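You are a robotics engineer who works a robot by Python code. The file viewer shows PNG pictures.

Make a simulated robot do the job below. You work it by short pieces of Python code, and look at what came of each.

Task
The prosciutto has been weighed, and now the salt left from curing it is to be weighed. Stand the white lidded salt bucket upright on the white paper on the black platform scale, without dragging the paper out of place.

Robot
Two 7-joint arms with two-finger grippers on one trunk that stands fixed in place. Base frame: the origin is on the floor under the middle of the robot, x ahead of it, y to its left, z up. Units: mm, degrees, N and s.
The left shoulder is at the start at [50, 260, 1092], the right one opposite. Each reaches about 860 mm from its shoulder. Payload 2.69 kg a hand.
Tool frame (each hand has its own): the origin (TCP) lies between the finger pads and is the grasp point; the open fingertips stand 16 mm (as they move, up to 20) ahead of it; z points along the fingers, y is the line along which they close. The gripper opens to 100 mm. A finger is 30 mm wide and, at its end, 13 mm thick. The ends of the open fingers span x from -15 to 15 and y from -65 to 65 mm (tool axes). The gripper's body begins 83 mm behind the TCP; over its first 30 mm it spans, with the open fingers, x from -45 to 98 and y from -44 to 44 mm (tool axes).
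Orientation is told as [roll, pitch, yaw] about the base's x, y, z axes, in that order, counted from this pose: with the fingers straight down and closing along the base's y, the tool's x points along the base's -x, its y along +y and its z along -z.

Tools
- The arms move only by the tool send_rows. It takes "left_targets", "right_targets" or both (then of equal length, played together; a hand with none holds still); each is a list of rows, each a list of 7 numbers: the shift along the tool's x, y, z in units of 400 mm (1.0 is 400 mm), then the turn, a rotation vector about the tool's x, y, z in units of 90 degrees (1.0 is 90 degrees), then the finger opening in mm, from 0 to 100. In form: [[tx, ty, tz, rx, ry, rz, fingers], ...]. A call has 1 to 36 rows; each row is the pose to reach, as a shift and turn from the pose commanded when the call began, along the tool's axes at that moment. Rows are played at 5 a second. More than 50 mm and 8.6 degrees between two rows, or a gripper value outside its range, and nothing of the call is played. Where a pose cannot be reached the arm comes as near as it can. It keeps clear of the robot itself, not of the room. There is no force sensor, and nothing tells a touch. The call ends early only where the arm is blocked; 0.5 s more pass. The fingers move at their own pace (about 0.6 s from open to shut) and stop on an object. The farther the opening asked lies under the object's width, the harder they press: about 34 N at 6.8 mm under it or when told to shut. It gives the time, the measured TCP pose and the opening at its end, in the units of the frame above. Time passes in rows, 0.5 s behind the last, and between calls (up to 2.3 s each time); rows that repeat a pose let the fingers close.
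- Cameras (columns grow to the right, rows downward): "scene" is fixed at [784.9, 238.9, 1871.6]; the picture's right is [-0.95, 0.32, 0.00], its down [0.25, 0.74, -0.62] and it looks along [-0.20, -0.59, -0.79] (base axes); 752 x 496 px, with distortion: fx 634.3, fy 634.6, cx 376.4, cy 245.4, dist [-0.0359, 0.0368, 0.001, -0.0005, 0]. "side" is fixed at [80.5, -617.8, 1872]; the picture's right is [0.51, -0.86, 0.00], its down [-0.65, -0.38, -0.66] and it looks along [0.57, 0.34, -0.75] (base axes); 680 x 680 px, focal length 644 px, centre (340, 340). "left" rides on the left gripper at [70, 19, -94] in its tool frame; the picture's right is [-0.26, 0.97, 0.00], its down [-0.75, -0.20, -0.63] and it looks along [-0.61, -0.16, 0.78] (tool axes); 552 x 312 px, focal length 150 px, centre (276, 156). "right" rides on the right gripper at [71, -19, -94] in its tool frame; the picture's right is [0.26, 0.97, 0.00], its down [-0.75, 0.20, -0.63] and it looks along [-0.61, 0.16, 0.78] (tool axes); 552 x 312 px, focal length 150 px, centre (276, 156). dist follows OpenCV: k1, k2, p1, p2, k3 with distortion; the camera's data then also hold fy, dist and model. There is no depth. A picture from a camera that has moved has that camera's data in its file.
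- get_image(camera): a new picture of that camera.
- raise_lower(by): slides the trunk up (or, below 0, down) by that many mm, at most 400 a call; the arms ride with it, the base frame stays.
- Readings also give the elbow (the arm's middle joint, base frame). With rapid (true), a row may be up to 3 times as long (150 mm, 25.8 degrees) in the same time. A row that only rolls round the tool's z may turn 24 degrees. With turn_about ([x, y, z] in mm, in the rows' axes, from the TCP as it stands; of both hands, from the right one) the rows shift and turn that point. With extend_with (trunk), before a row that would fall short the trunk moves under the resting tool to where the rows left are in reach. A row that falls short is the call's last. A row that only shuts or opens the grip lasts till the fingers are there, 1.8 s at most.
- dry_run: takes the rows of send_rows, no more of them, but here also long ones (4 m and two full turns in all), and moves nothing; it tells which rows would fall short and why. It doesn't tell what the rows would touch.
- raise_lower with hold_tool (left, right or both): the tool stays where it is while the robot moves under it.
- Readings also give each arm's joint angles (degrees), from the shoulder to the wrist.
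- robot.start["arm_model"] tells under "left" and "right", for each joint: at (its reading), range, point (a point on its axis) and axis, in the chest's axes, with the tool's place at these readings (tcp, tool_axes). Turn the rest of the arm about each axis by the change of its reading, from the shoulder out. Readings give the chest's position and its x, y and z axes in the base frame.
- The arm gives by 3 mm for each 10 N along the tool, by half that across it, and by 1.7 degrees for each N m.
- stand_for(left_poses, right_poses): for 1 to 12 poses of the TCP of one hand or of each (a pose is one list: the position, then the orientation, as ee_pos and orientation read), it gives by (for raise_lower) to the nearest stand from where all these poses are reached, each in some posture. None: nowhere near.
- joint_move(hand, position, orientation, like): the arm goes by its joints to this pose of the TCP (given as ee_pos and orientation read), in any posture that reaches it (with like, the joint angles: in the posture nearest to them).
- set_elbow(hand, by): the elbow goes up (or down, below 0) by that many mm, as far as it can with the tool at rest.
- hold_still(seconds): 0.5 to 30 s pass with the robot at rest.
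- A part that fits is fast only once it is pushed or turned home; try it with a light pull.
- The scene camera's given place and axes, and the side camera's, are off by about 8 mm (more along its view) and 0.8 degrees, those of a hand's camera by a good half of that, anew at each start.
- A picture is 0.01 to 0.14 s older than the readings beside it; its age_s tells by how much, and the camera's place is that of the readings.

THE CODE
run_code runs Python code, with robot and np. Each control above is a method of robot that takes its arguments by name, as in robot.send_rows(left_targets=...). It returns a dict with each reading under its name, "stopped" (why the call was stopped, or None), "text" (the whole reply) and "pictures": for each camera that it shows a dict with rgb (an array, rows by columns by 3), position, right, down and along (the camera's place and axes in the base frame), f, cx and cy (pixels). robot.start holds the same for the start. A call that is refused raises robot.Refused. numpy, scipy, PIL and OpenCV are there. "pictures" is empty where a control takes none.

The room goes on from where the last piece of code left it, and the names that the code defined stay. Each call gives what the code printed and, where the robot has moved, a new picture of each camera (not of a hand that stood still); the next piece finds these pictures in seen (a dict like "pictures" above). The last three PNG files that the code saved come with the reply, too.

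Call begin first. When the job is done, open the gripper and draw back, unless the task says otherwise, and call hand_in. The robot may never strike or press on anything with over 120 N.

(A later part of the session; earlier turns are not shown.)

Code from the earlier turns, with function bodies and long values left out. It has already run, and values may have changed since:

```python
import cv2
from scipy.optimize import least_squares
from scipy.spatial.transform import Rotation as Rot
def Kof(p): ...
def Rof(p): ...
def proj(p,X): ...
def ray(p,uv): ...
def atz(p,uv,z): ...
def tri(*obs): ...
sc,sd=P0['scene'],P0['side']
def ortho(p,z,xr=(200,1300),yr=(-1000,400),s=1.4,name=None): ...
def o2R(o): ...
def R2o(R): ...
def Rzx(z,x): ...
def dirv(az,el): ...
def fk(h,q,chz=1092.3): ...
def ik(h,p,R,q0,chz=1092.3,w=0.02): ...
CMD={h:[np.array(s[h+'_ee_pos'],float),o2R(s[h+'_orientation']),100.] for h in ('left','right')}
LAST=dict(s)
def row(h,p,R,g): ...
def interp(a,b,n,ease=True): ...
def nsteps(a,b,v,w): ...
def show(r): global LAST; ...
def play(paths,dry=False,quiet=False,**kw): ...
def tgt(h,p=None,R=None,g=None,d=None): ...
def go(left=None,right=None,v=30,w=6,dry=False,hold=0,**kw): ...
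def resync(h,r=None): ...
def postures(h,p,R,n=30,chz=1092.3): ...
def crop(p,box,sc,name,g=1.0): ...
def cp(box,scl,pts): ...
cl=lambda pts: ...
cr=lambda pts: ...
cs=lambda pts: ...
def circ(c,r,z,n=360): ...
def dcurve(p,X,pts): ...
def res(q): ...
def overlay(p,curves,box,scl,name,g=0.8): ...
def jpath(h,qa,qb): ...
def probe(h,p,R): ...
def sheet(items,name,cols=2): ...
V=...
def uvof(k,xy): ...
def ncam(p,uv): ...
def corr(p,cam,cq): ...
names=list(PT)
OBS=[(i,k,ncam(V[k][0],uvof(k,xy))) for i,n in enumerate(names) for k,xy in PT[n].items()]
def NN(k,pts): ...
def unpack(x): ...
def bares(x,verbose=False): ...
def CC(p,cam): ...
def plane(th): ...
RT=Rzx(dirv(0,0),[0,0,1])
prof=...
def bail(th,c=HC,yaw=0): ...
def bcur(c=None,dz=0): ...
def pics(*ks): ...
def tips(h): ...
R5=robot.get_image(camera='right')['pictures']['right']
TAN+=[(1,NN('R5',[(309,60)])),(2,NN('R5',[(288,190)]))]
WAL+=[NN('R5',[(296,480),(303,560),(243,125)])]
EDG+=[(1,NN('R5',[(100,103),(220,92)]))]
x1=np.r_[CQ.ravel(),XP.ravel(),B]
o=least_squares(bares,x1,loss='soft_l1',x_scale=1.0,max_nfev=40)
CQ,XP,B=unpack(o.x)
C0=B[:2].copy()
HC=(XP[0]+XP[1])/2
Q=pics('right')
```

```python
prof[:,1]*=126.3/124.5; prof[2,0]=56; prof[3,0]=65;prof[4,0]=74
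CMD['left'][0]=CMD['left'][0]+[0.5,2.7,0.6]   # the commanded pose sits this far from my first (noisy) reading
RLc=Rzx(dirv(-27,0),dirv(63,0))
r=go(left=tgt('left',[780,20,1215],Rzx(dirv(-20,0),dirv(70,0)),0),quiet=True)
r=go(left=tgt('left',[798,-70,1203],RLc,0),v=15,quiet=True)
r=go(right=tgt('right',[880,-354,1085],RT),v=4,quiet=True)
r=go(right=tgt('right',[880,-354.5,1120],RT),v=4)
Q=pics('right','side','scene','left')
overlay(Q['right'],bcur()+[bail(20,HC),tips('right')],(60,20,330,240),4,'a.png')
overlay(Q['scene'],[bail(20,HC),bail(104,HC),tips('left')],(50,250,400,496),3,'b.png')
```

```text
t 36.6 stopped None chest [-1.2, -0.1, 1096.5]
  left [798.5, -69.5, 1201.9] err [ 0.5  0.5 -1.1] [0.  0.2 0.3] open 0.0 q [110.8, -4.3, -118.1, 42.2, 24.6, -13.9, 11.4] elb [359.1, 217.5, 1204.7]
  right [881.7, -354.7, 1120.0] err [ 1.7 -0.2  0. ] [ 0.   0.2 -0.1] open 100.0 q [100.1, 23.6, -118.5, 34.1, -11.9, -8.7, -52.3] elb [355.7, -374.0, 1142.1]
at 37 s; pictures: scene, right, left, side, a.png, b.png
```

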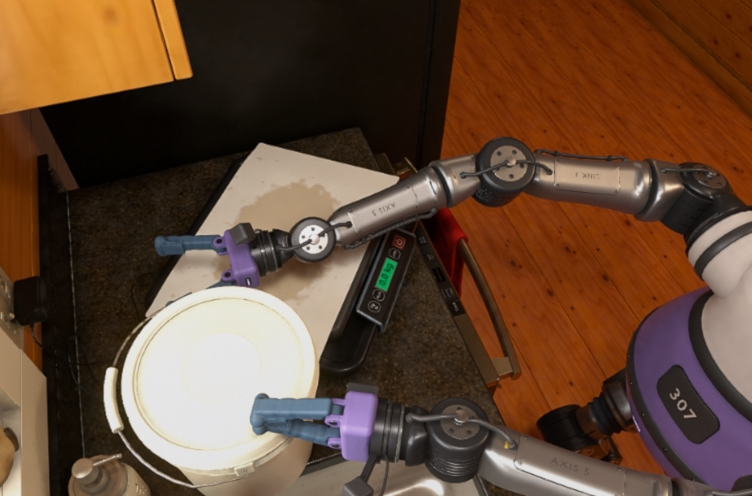

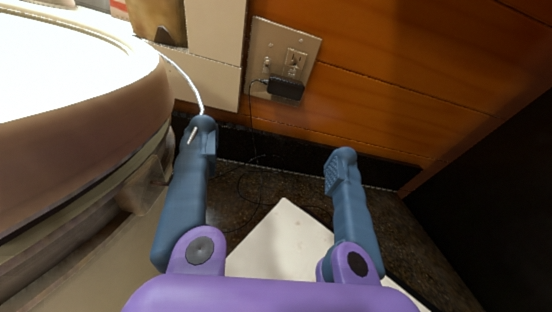

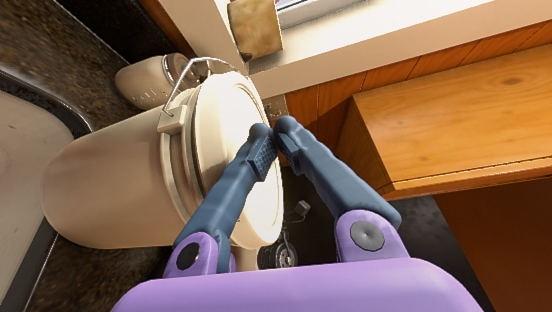

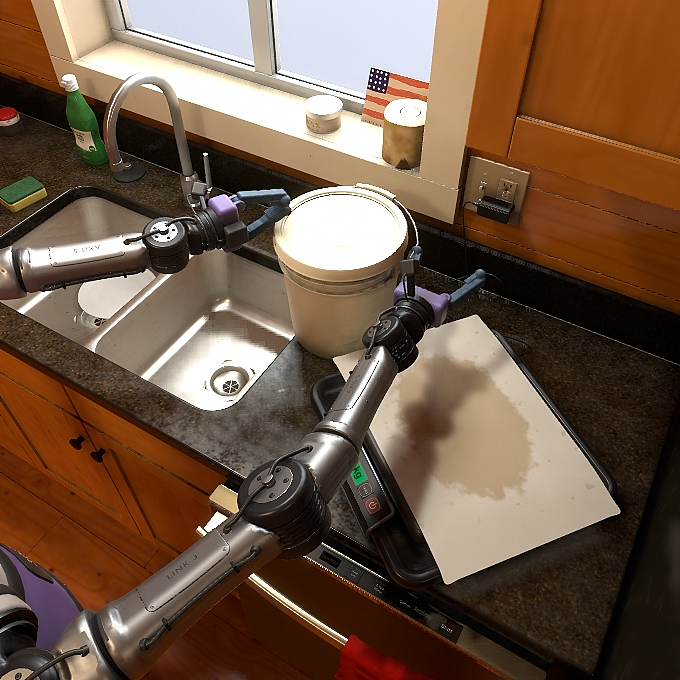

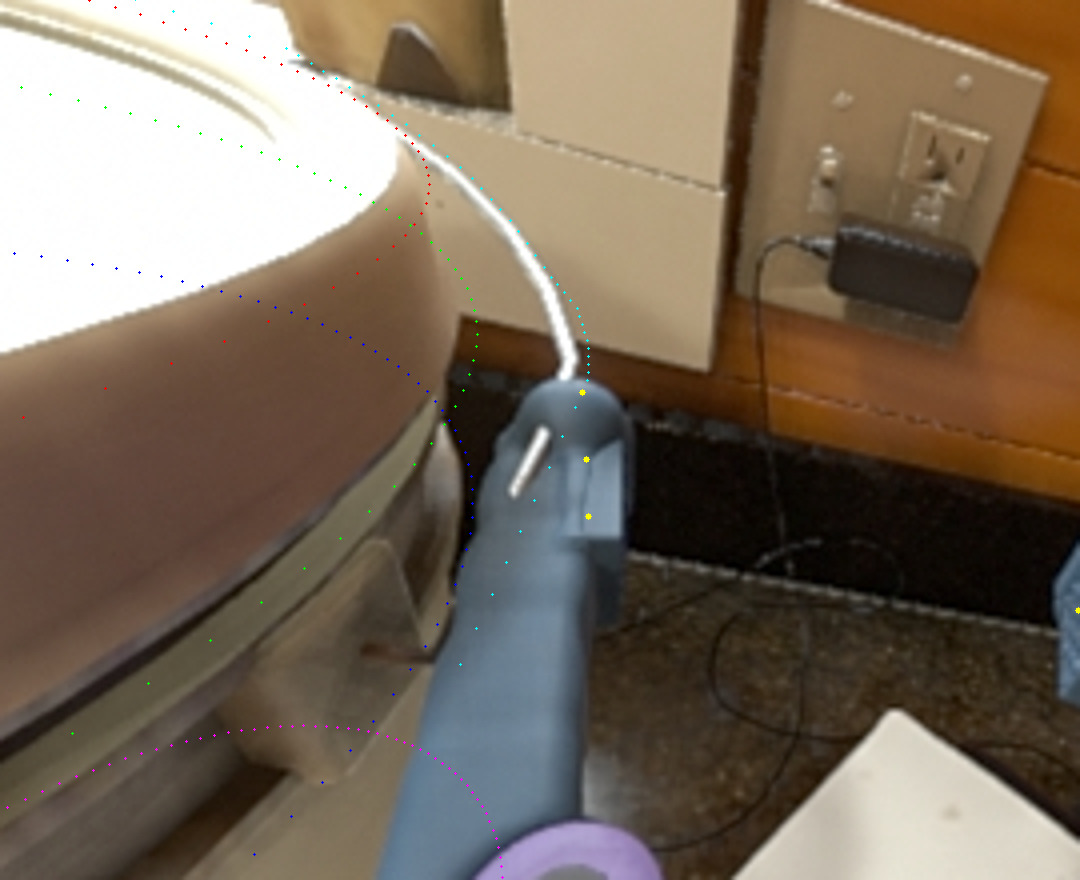

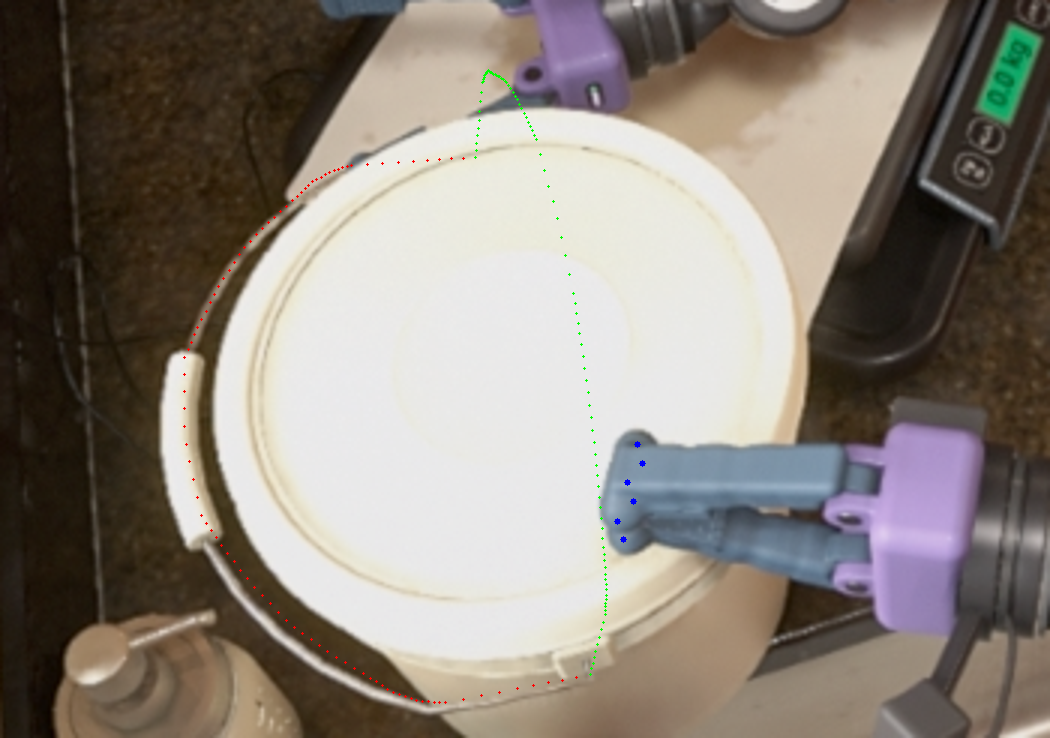

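```python
def edgefit(p,c0,z=None,r=None,angs=None,thr=None,rng_=14):
    # find the lid's outer bright edge along radial lines and fit the centre
    z=B[3] if z is None else z; r=B[2] if r is None else r
    g=cv2.cvtColor(p['rgb'],cv2.COLOR_RGB2GRAY).astype(np.float32);out=[]
    for a in angs:
        d=np.arange(-rng_,rng_,0.25);X=np.stack([c0[0]+(r+d)*np.cos(np.radians(a)),c0[1]+(r+d)*np.sin(np.radians(a)),np.full(len(d),z)],1)
        u=proj(p,X).astype(np.float32);v=cv2.remap(g,u[None,:,0],u[None,:,1],cv2.INTER_LINEAR)[0]
        gr=-np.convolve(np.gradient(v),np.ones(7)/7,'same');gr[:4]=0;gr[-4:]=0;out.append(d[np.argmax(gr)])
    return np.array(out)
for nm,pa,pb,angs in (('side',CC(sd,'side'),Q['side'],[45,60,75,180,200,220,240]),('scene',CC(sc,'scene'),Q['scene'],[-140,-120,-45,-30,0,30])):
    print(nm,edgefit(pa,C0,angs=angs),edgefit(pb,C0,angs=angs))
overlay(Q['side'],bcur(),(240,160,460,400),4,'a.png')
overlay(Q['left'],bcur()+[bail(20,HC)],(30,30,330,270),3.5,'b.png')
```

```text
side [ 0.   -1.75 -1.    1.    1.    0.5  -0.5 ] [ 0.75  1.25  0.75  0.   -1.5  -2.5  -4.  ]
scene [ 0.5   1.    0.5  -0.25  0.25  3.5 ] [ 0.   -0.25 -0.5  -0.5   0.25  4.  ]
at 37 s; pictures: a.png, b.png
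```

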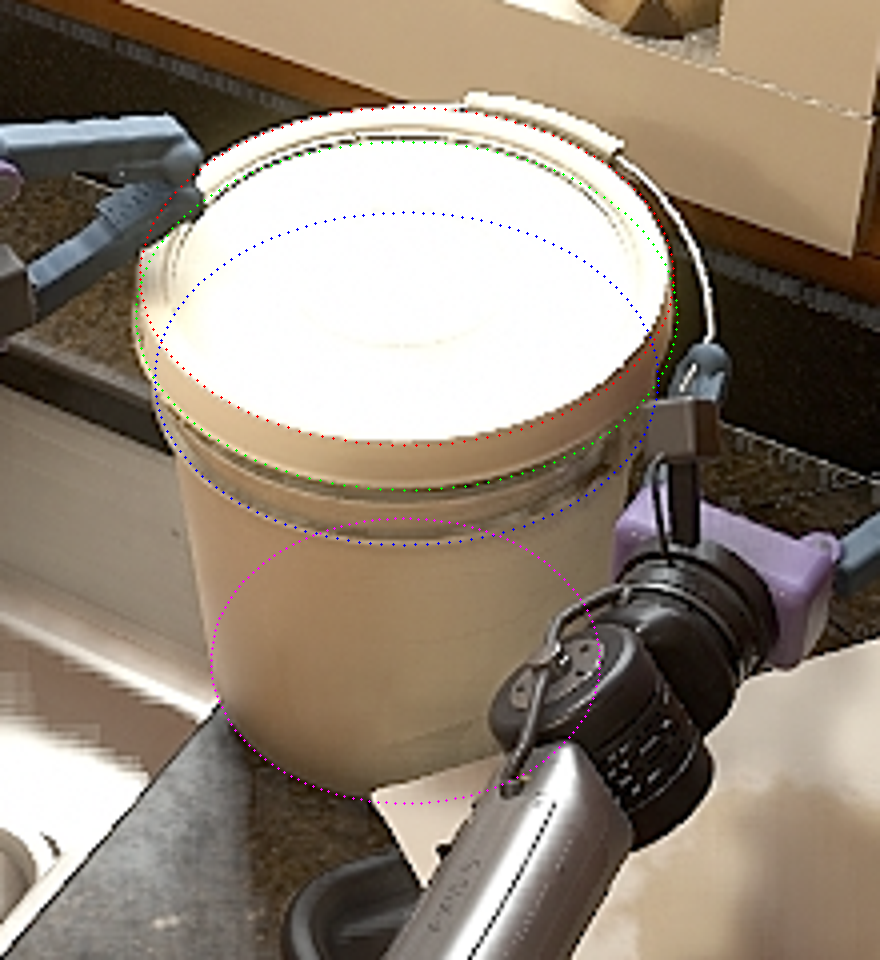

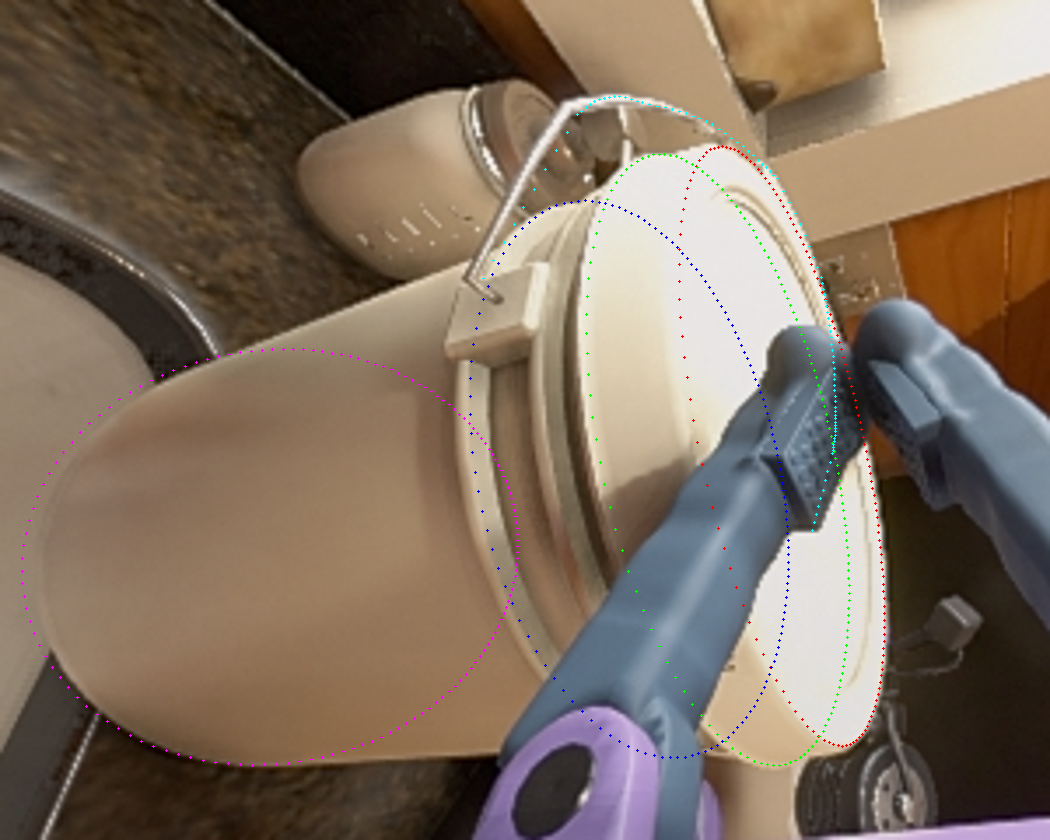

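```python
def cap(x,y,z,az,el=0):
    R=Rzx(dirv(az,el),[0,0,1]);return [np.array([x,y,z],float)-R@[0,-60,8],R,100.]
def lidshift(Q):
    for nm,pa,angs in (('side',CC(sd,'side'),[0,20,180,200,220,240]),('scene',CC(sc,'scene'),[-140,-120,-45,-30,0])):
        print(nm,edgefit(Q[nm],C0,angs=angs)-edgefit(pa,C0,angs=angs))
r=go(right=cap(880,-297,1120,8),v=3,w=2,quiet=True)
Q=pics('side','scene');lidshift(Q)
r=go(right=cap(879,-297,1138,8),v=3,w=2)
Q=pics('right','side','scene','left');lidshift(Q)
overlay(Q['right'],bcur()+[bail(45,HC),tips('right')],(60,0,330,240),4,'a.png')
overlay(Q['side'],[bail(45,HC)],(260,140,460,330),5,'b.png')
```

```text
side [-2.5  10.25  2.75  0.    0.    0.  ]
scene [ 1.75  0.5  -2.75 -2.5  -2.75]
t 39.5 stopped None chest [-1.2, -0.1, 1096.5]
  left [798.5, -69.5, 1201.9] err [ 0.5  0.5 -1.1] [0.  0.2 0.3] open 0.0 q [110.8, -4.3, -118.1, 42.2, 24.6, -13.9, 11.4] elb [362.0, 215.7, 1204.9]
  right [880.5, -357.2, 1136.4] err [ 1.1  0.3 -1.6] [-0.2  0.  -0.3] open 100.0 q [94.2, 25.2, -92.3, 28.3, -30.4, 5.9, -57.4] elb [354.8, -381.0, 1117.1]
side [-3.5   0.    1.75  0.   -2.25 -2.75]
scene [ 1.5   0.25 -4.   -2.75  6.5 ]
at 40 s; pictures: scene, right, side, a.png, b.png
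```

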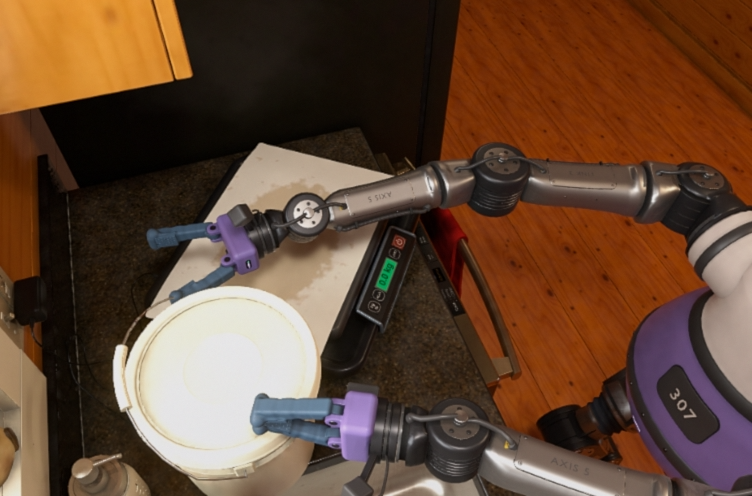

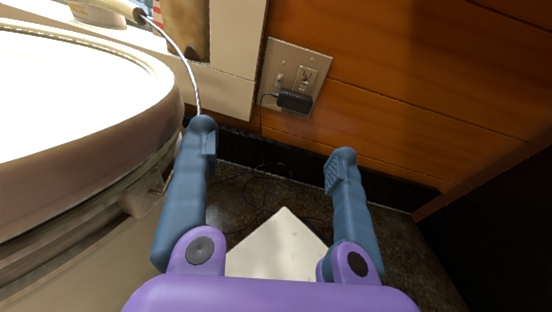

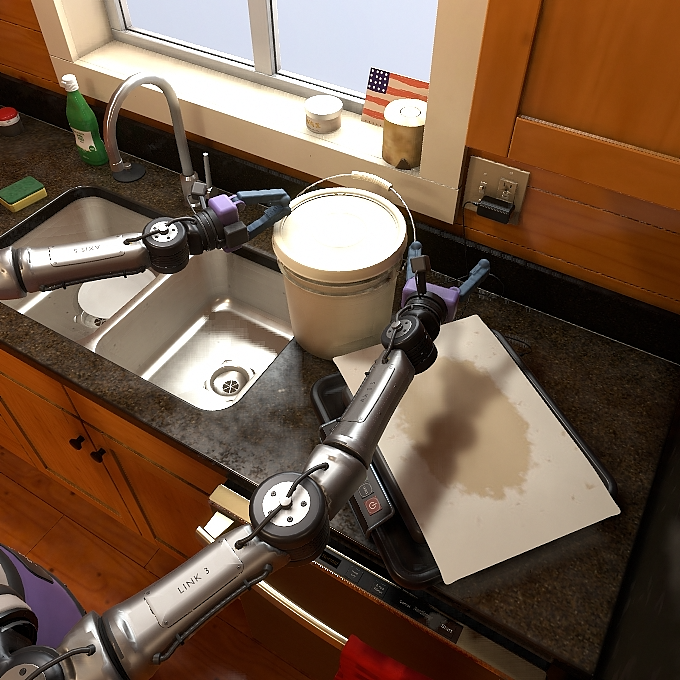

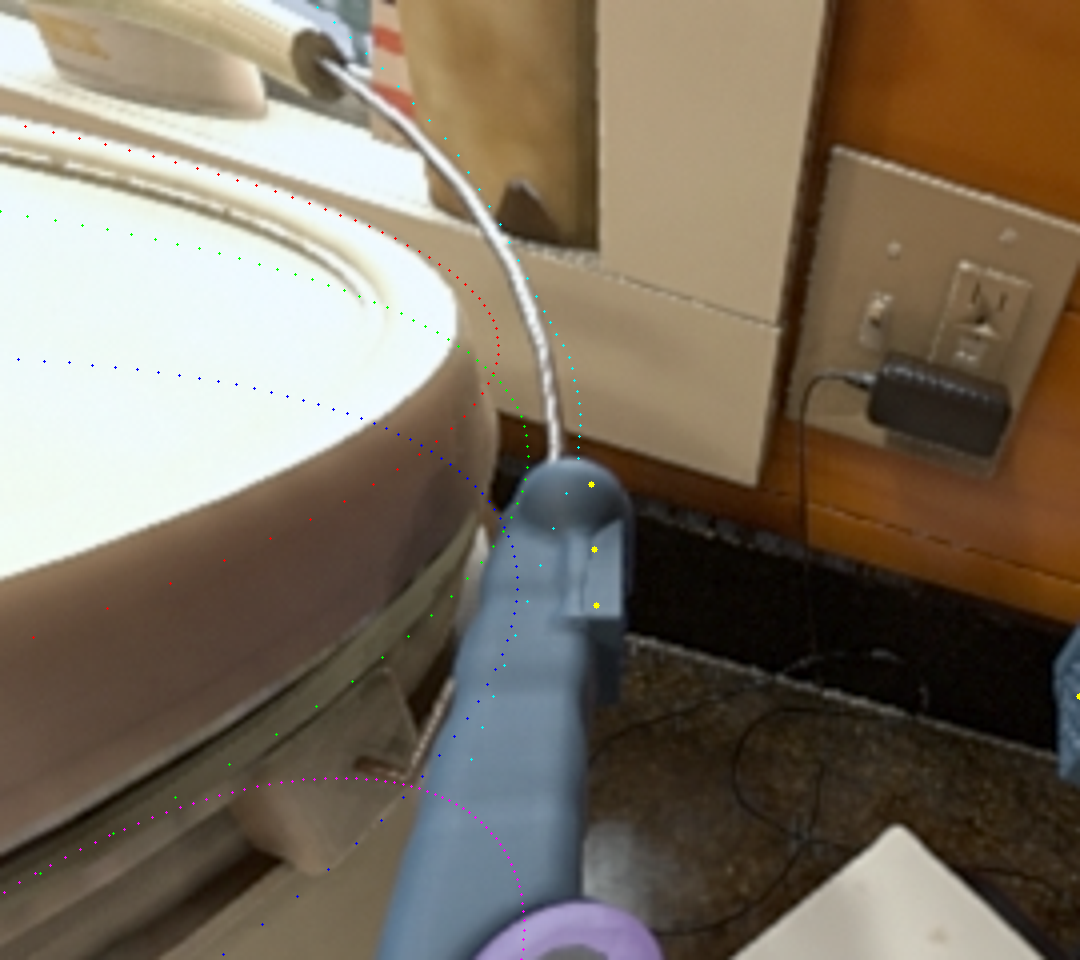

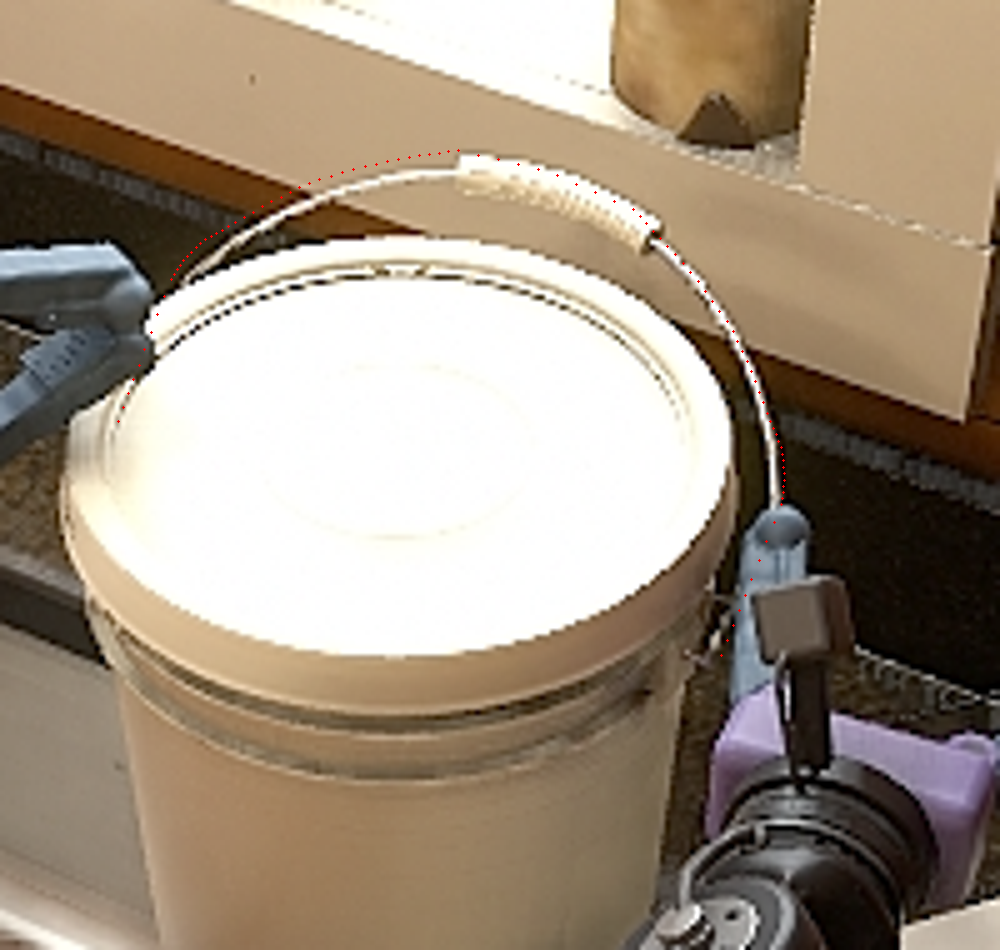

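```python
def anag(pa,pb,box,scl,name):
    a=cv2.cvtColor(pa['rgb'],cv2.COLOR_RGB2GRAY);b=cv2.cvtColor(pb['rgb'],cv2.COLOR_RGB2GRAY)
    crop(np.dstack([a,b,b]),box,scl,name,0.7)
anag(sd,Q['side'],(260,165,440,375),5,'a.png')
anag(sc,Q['scene'],(60,270,340,496),4,'b.png')
overlay(Q['left'],bcur()+[bail(38,HC)],(30,20,330,270),3.5,'c.png')
```

```text
at 40 s; pictures: a.png, b.png, c.png
```

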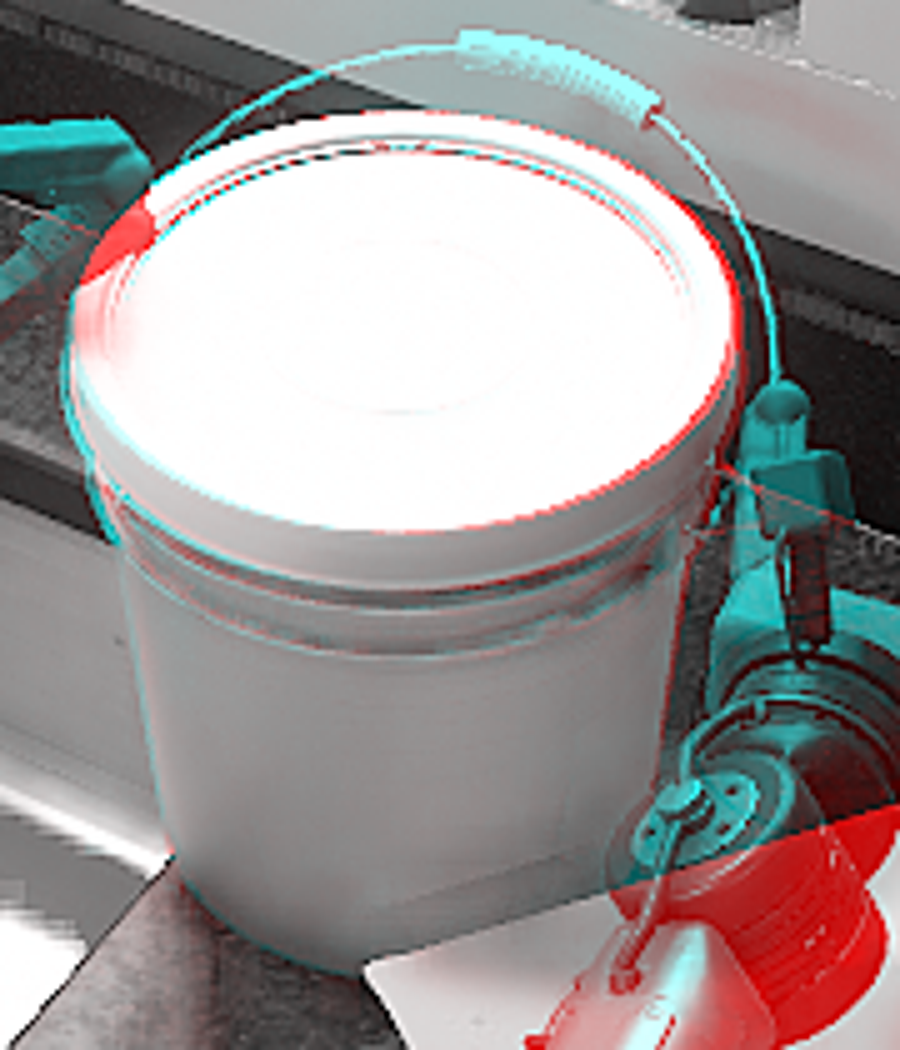

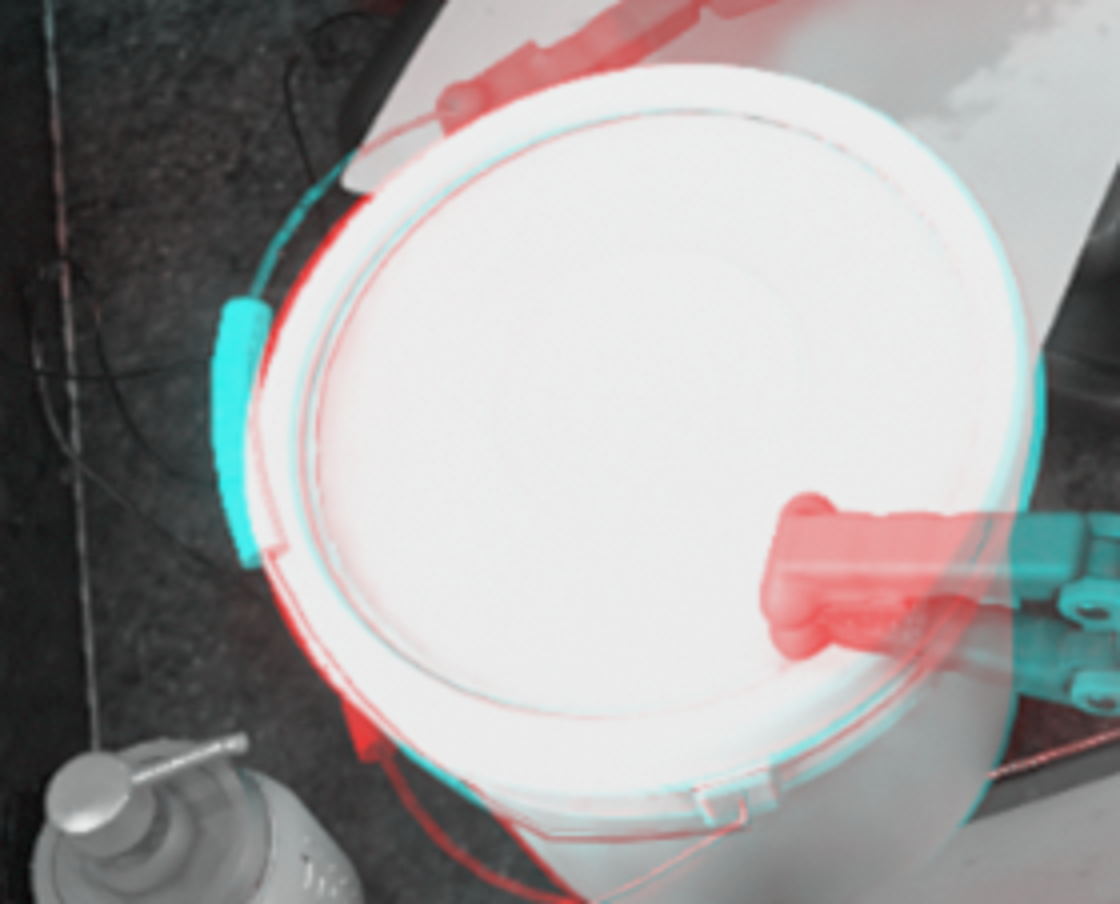

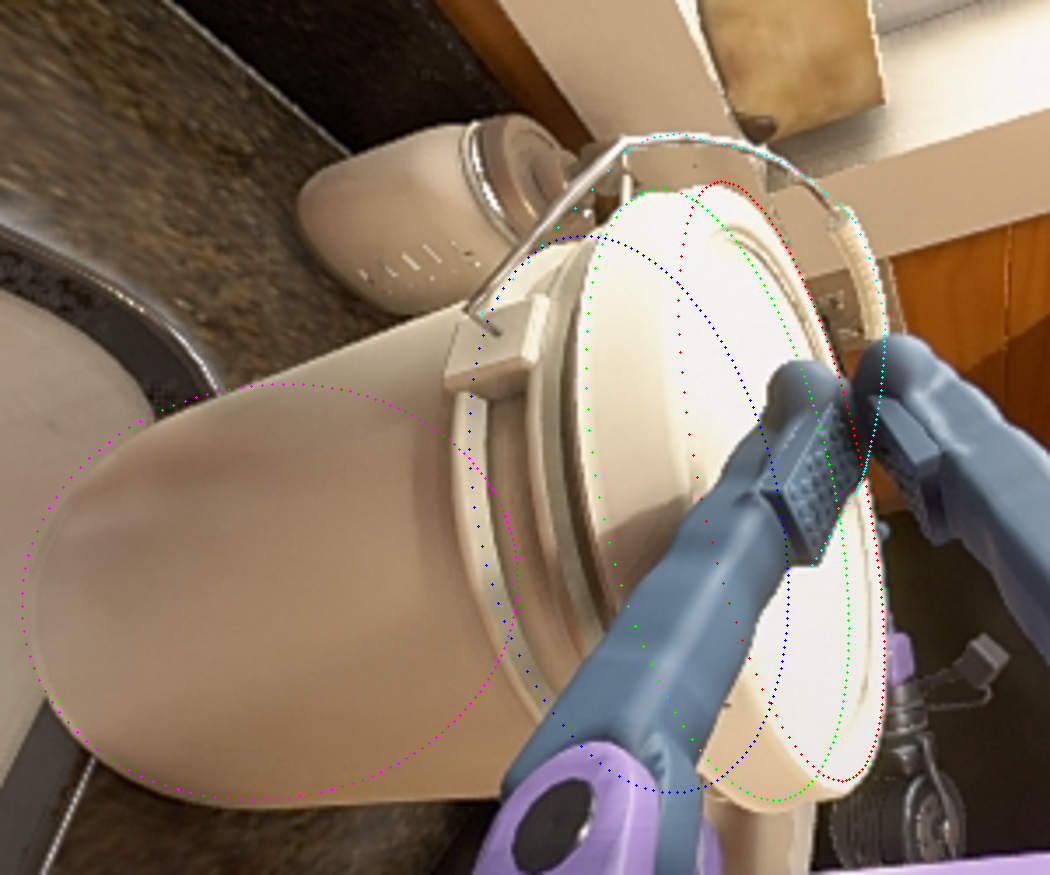

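```python
r=go(right=cap(880,-301,1136,8),v=2,quiet=True)
Qa=pics('right','side','scene');lidshift(Qa)
r=go(right=cap(881,-307,1132,8),v=2)
Q=pics('right','side','scene','left');lidshift(Q)
overlay(Qa['right'],bcur()+[bail(38,HC),tips('right')],(60,0,330,240),3.5,'a.png')
overlay(Q['right'],bcur()+[bail(38,HC),tips('right')],(60,0,330,240),3.5,'b.png')
anag(sd,Q['side'],(260,165,440,375),4,'c.png')
```

```text
side [-3.5  -2.    2.75  2.5   2.75  2.25]
scene [ 2.75  1.75 -2.5  -2.25  7.5 ]
t 41.6 stopped None chest [-1.2, -0.0, 1096.5]
  left [798.5, -69.4, 1201.9] err [ 0.5  0.6 -1.1] [0.  0.2 0.3] open 0.0 q [110.8, -4.3, -118.1, 42.2, 24.6, -13.9, 11.4] elb [362.0, 215.7, 1204.9]
  right [881.5, -368.5, 1131.6] err [ 0.1 -1.  -0.4] [-0.1  0.  -0.1] open 100.0 q [92.1, 24.0, -85.4, 24.0, -30.9, 8.9, -63.2] elb [359.6, -376.6, 1110.4]
side [-3.5  -2.    2.75  2.5   2.75  2.25]
scene [ 2.75  1.75 -2.5  -2.5  -3.  ]
at 42 s; pictures: scene, right, side, a.png, b.png, c.png
```

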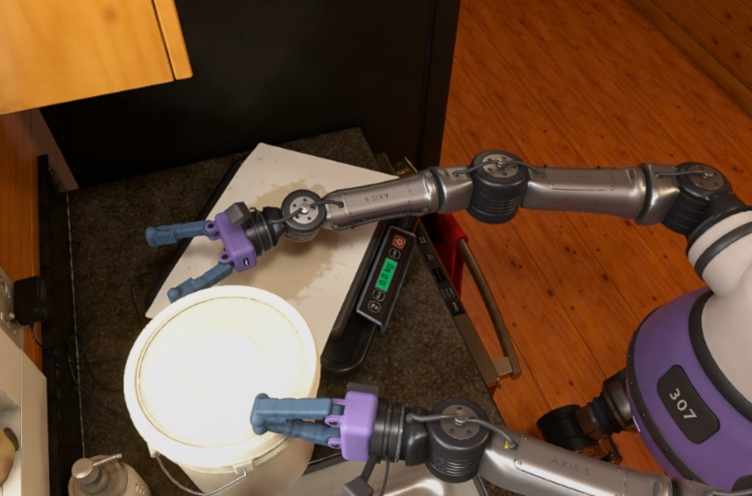

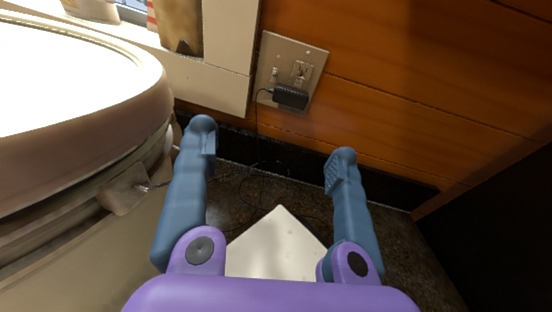

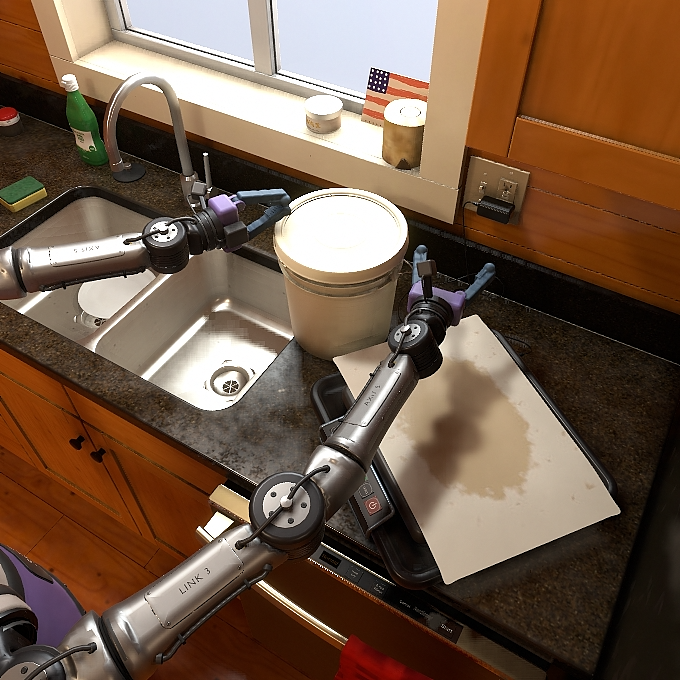

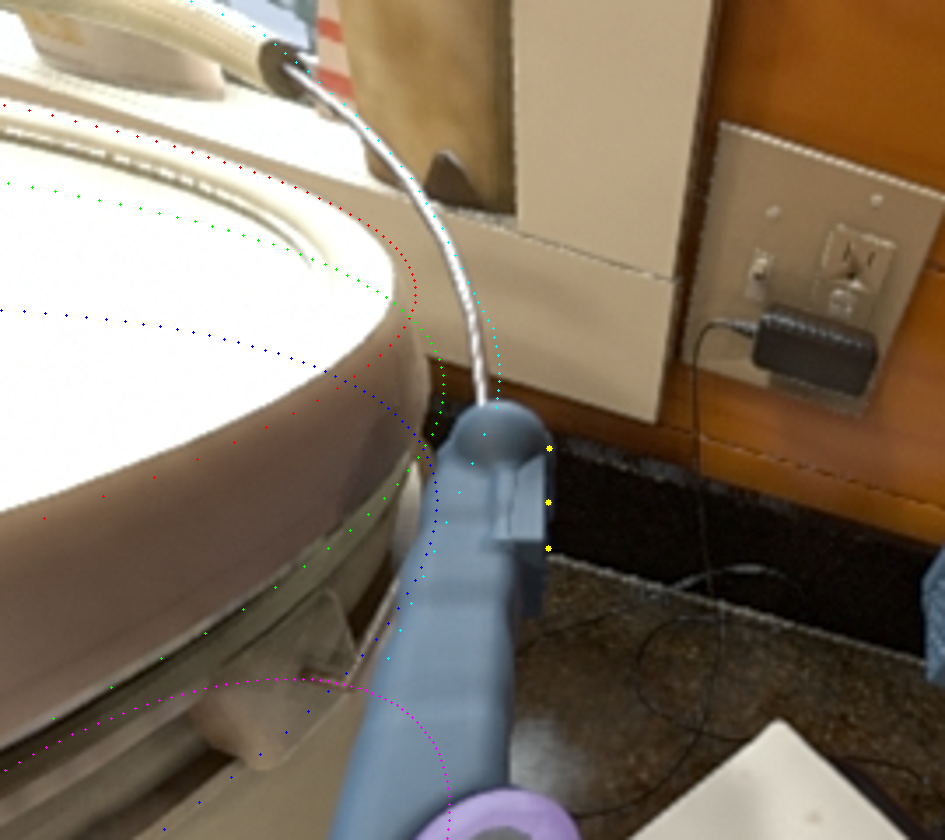

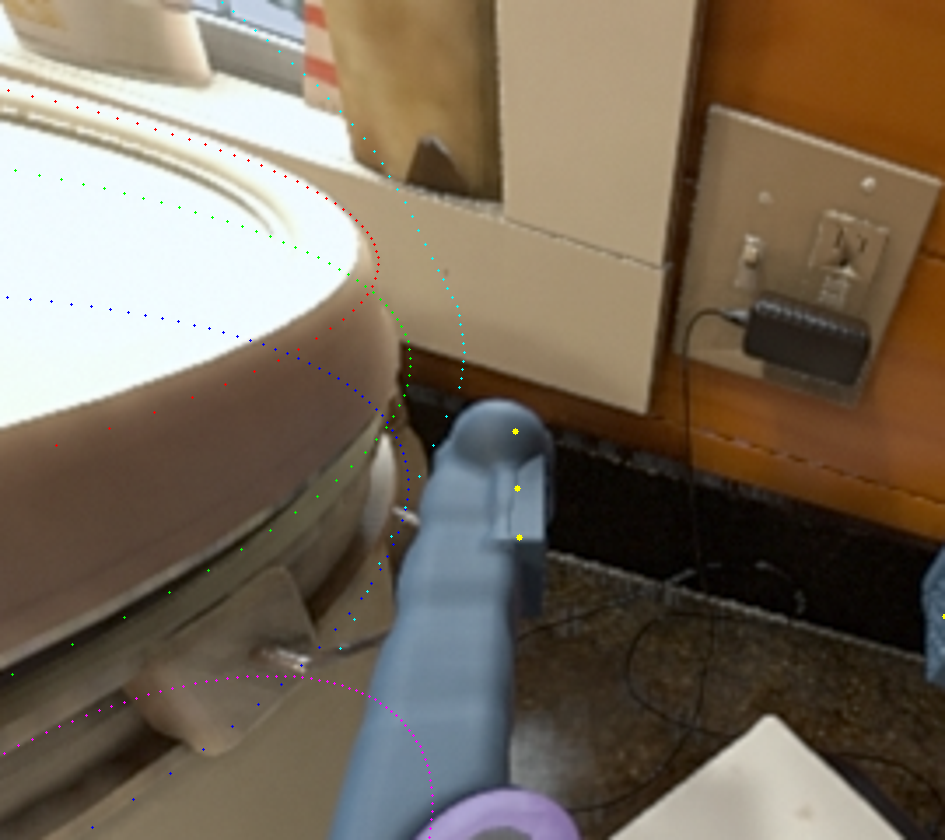

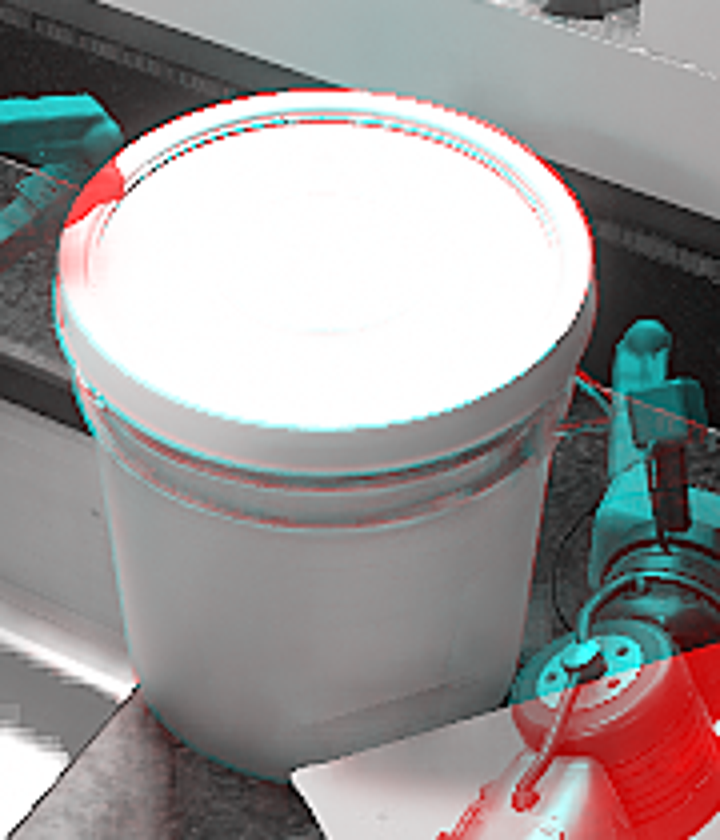

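```python
Rb=atz(Q['right'],cp((60,0),3.5,(303,664)),1117.3);print(Rb)
for k,pp in (('side',Q['side']),):
    pass
R2p=Rzx(dirv(20,0),dirv(-70,0))
r=go(right=tgt('right',[850,-385,1110],Rzx(dirv(8,0),[0,0,1]),0),v=15,quiet=True)
r=go(right=tgt('right',[850,-365,1075],R2p,0),v=15,w=7,quiet=True)
r=go(left=tgt('left',[789,-68,1203]),right=tgt('right',[862,-335,1060],R2p,0),v=10)
Q=pics('right','side','scene','left');lidshift(Q)
C1=C0+[-3.3,-0.3];HC1=HC+[-3.3,-0.3,0]
overlay(Q['right'],bcur(C1)+[bail(-32,HC1)],(140,60,340,280),4.5,'a.png')
overlay(Q['left'],bcur(C1)+[bail(-32,HC1)],(120,30,300,200),5,'b.png')
overlay(Q['side'],[bail(-32,HC1),tips('right')],(360,230,470,350),7,'c.png')
```

```text
[ 835.98387076 -293.33008071 1117.3       ]
Traceback (most recent call last):
  File "code26", line 7, in <module>
    r=go(right=tgt('right',[850,-365,1075],R2p,0),v=15,w=7,quiet=True)
  File "code5", line 49, in go
    return play({h:interp(CMD[h],t,n)+[t]*hold for h,t in T.items()},dry=dry,**kw)
  File "code5", line 34, in play
    r=robot.send_rows(**a,**kw)
Refused: row 6 steps farther than a row can; nothing moved
at 43 s; pictures: scene, right, side
```

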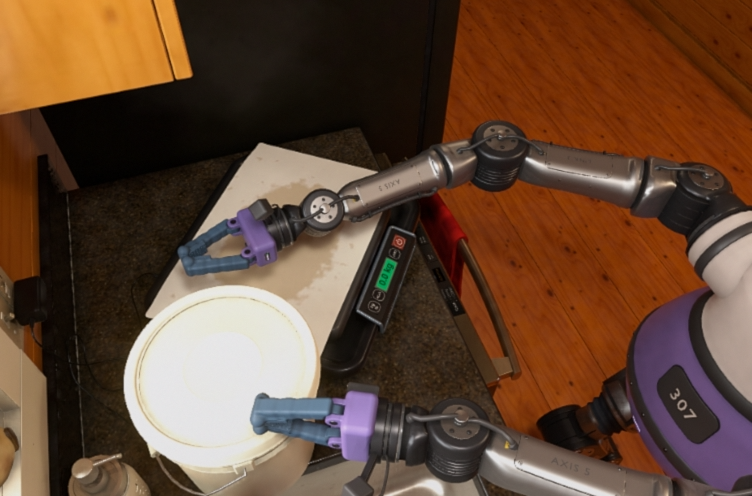

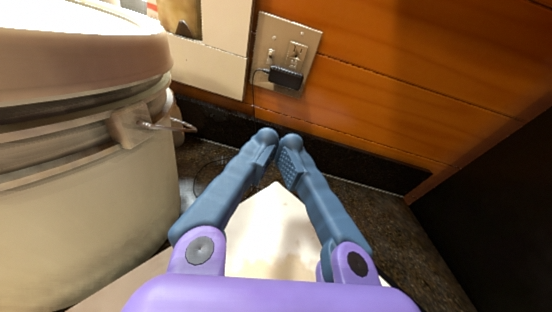

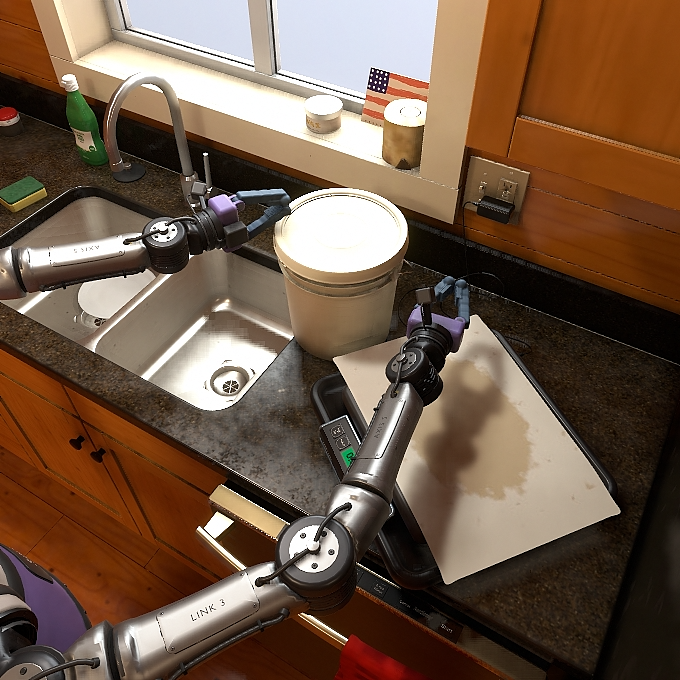

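```python
Qb=pics('right')
r=go(right=tgt('right',[850,-365,1075],R2p,0),v=15,w=6,quiet=True)
r=go(left=tgt('left',[789,-68,1203]),right=tgt('right',[862,-335,1060],R2p,0),v=10)
Q=pics('right','side','scene','left');lidshift(Q)
C1=C0+[-3.3,-0.3];HC1=HC+[-3.3,-0.3,0]
overlay(Q['right'],bcur(C1)+[bail(-32,HC1)],(140,60,340,280),4.5,'a.png')
overlay(Q['left'],bcur(C1)+[bail(-32,HC1)],(120,30,300,200),5,'b.png')
overlay(Qb['right'],[bail(-32,HC1)],(90,60,230,180),7,'c.png')
```

```text
t 47.4 stopped None chest [-1.4, -0.0, 1096.5]
  left [790.1, -67.8, 1201.6] err [ 1.1  0.2 -1.4] [0.  0.1 0.3] open 0.0 q [111.4, -2.3, -116.3, 46.6, 22.4, -16.4, 12.0] elb [360.1, 227.5, 1208.2]
  right [861.4, -334.7, 1058.6] err [-0.6  0.3 -1.4] [-0.   0.1 -0.2] open 0.1 q [85.5, 28.8, -86.7, 31.9, 5.6, 16.9, -9.1] elb [350.0, -401.5, 1073.1]
side [-3.5  -2.    2.75  2.5   2.75  2.25]
scene [ 2.25  1.75 -2.5  -2.5  -3.  ]
at 47 s; pictures: scene, right, left, side, a.png, b.png, c.png
```

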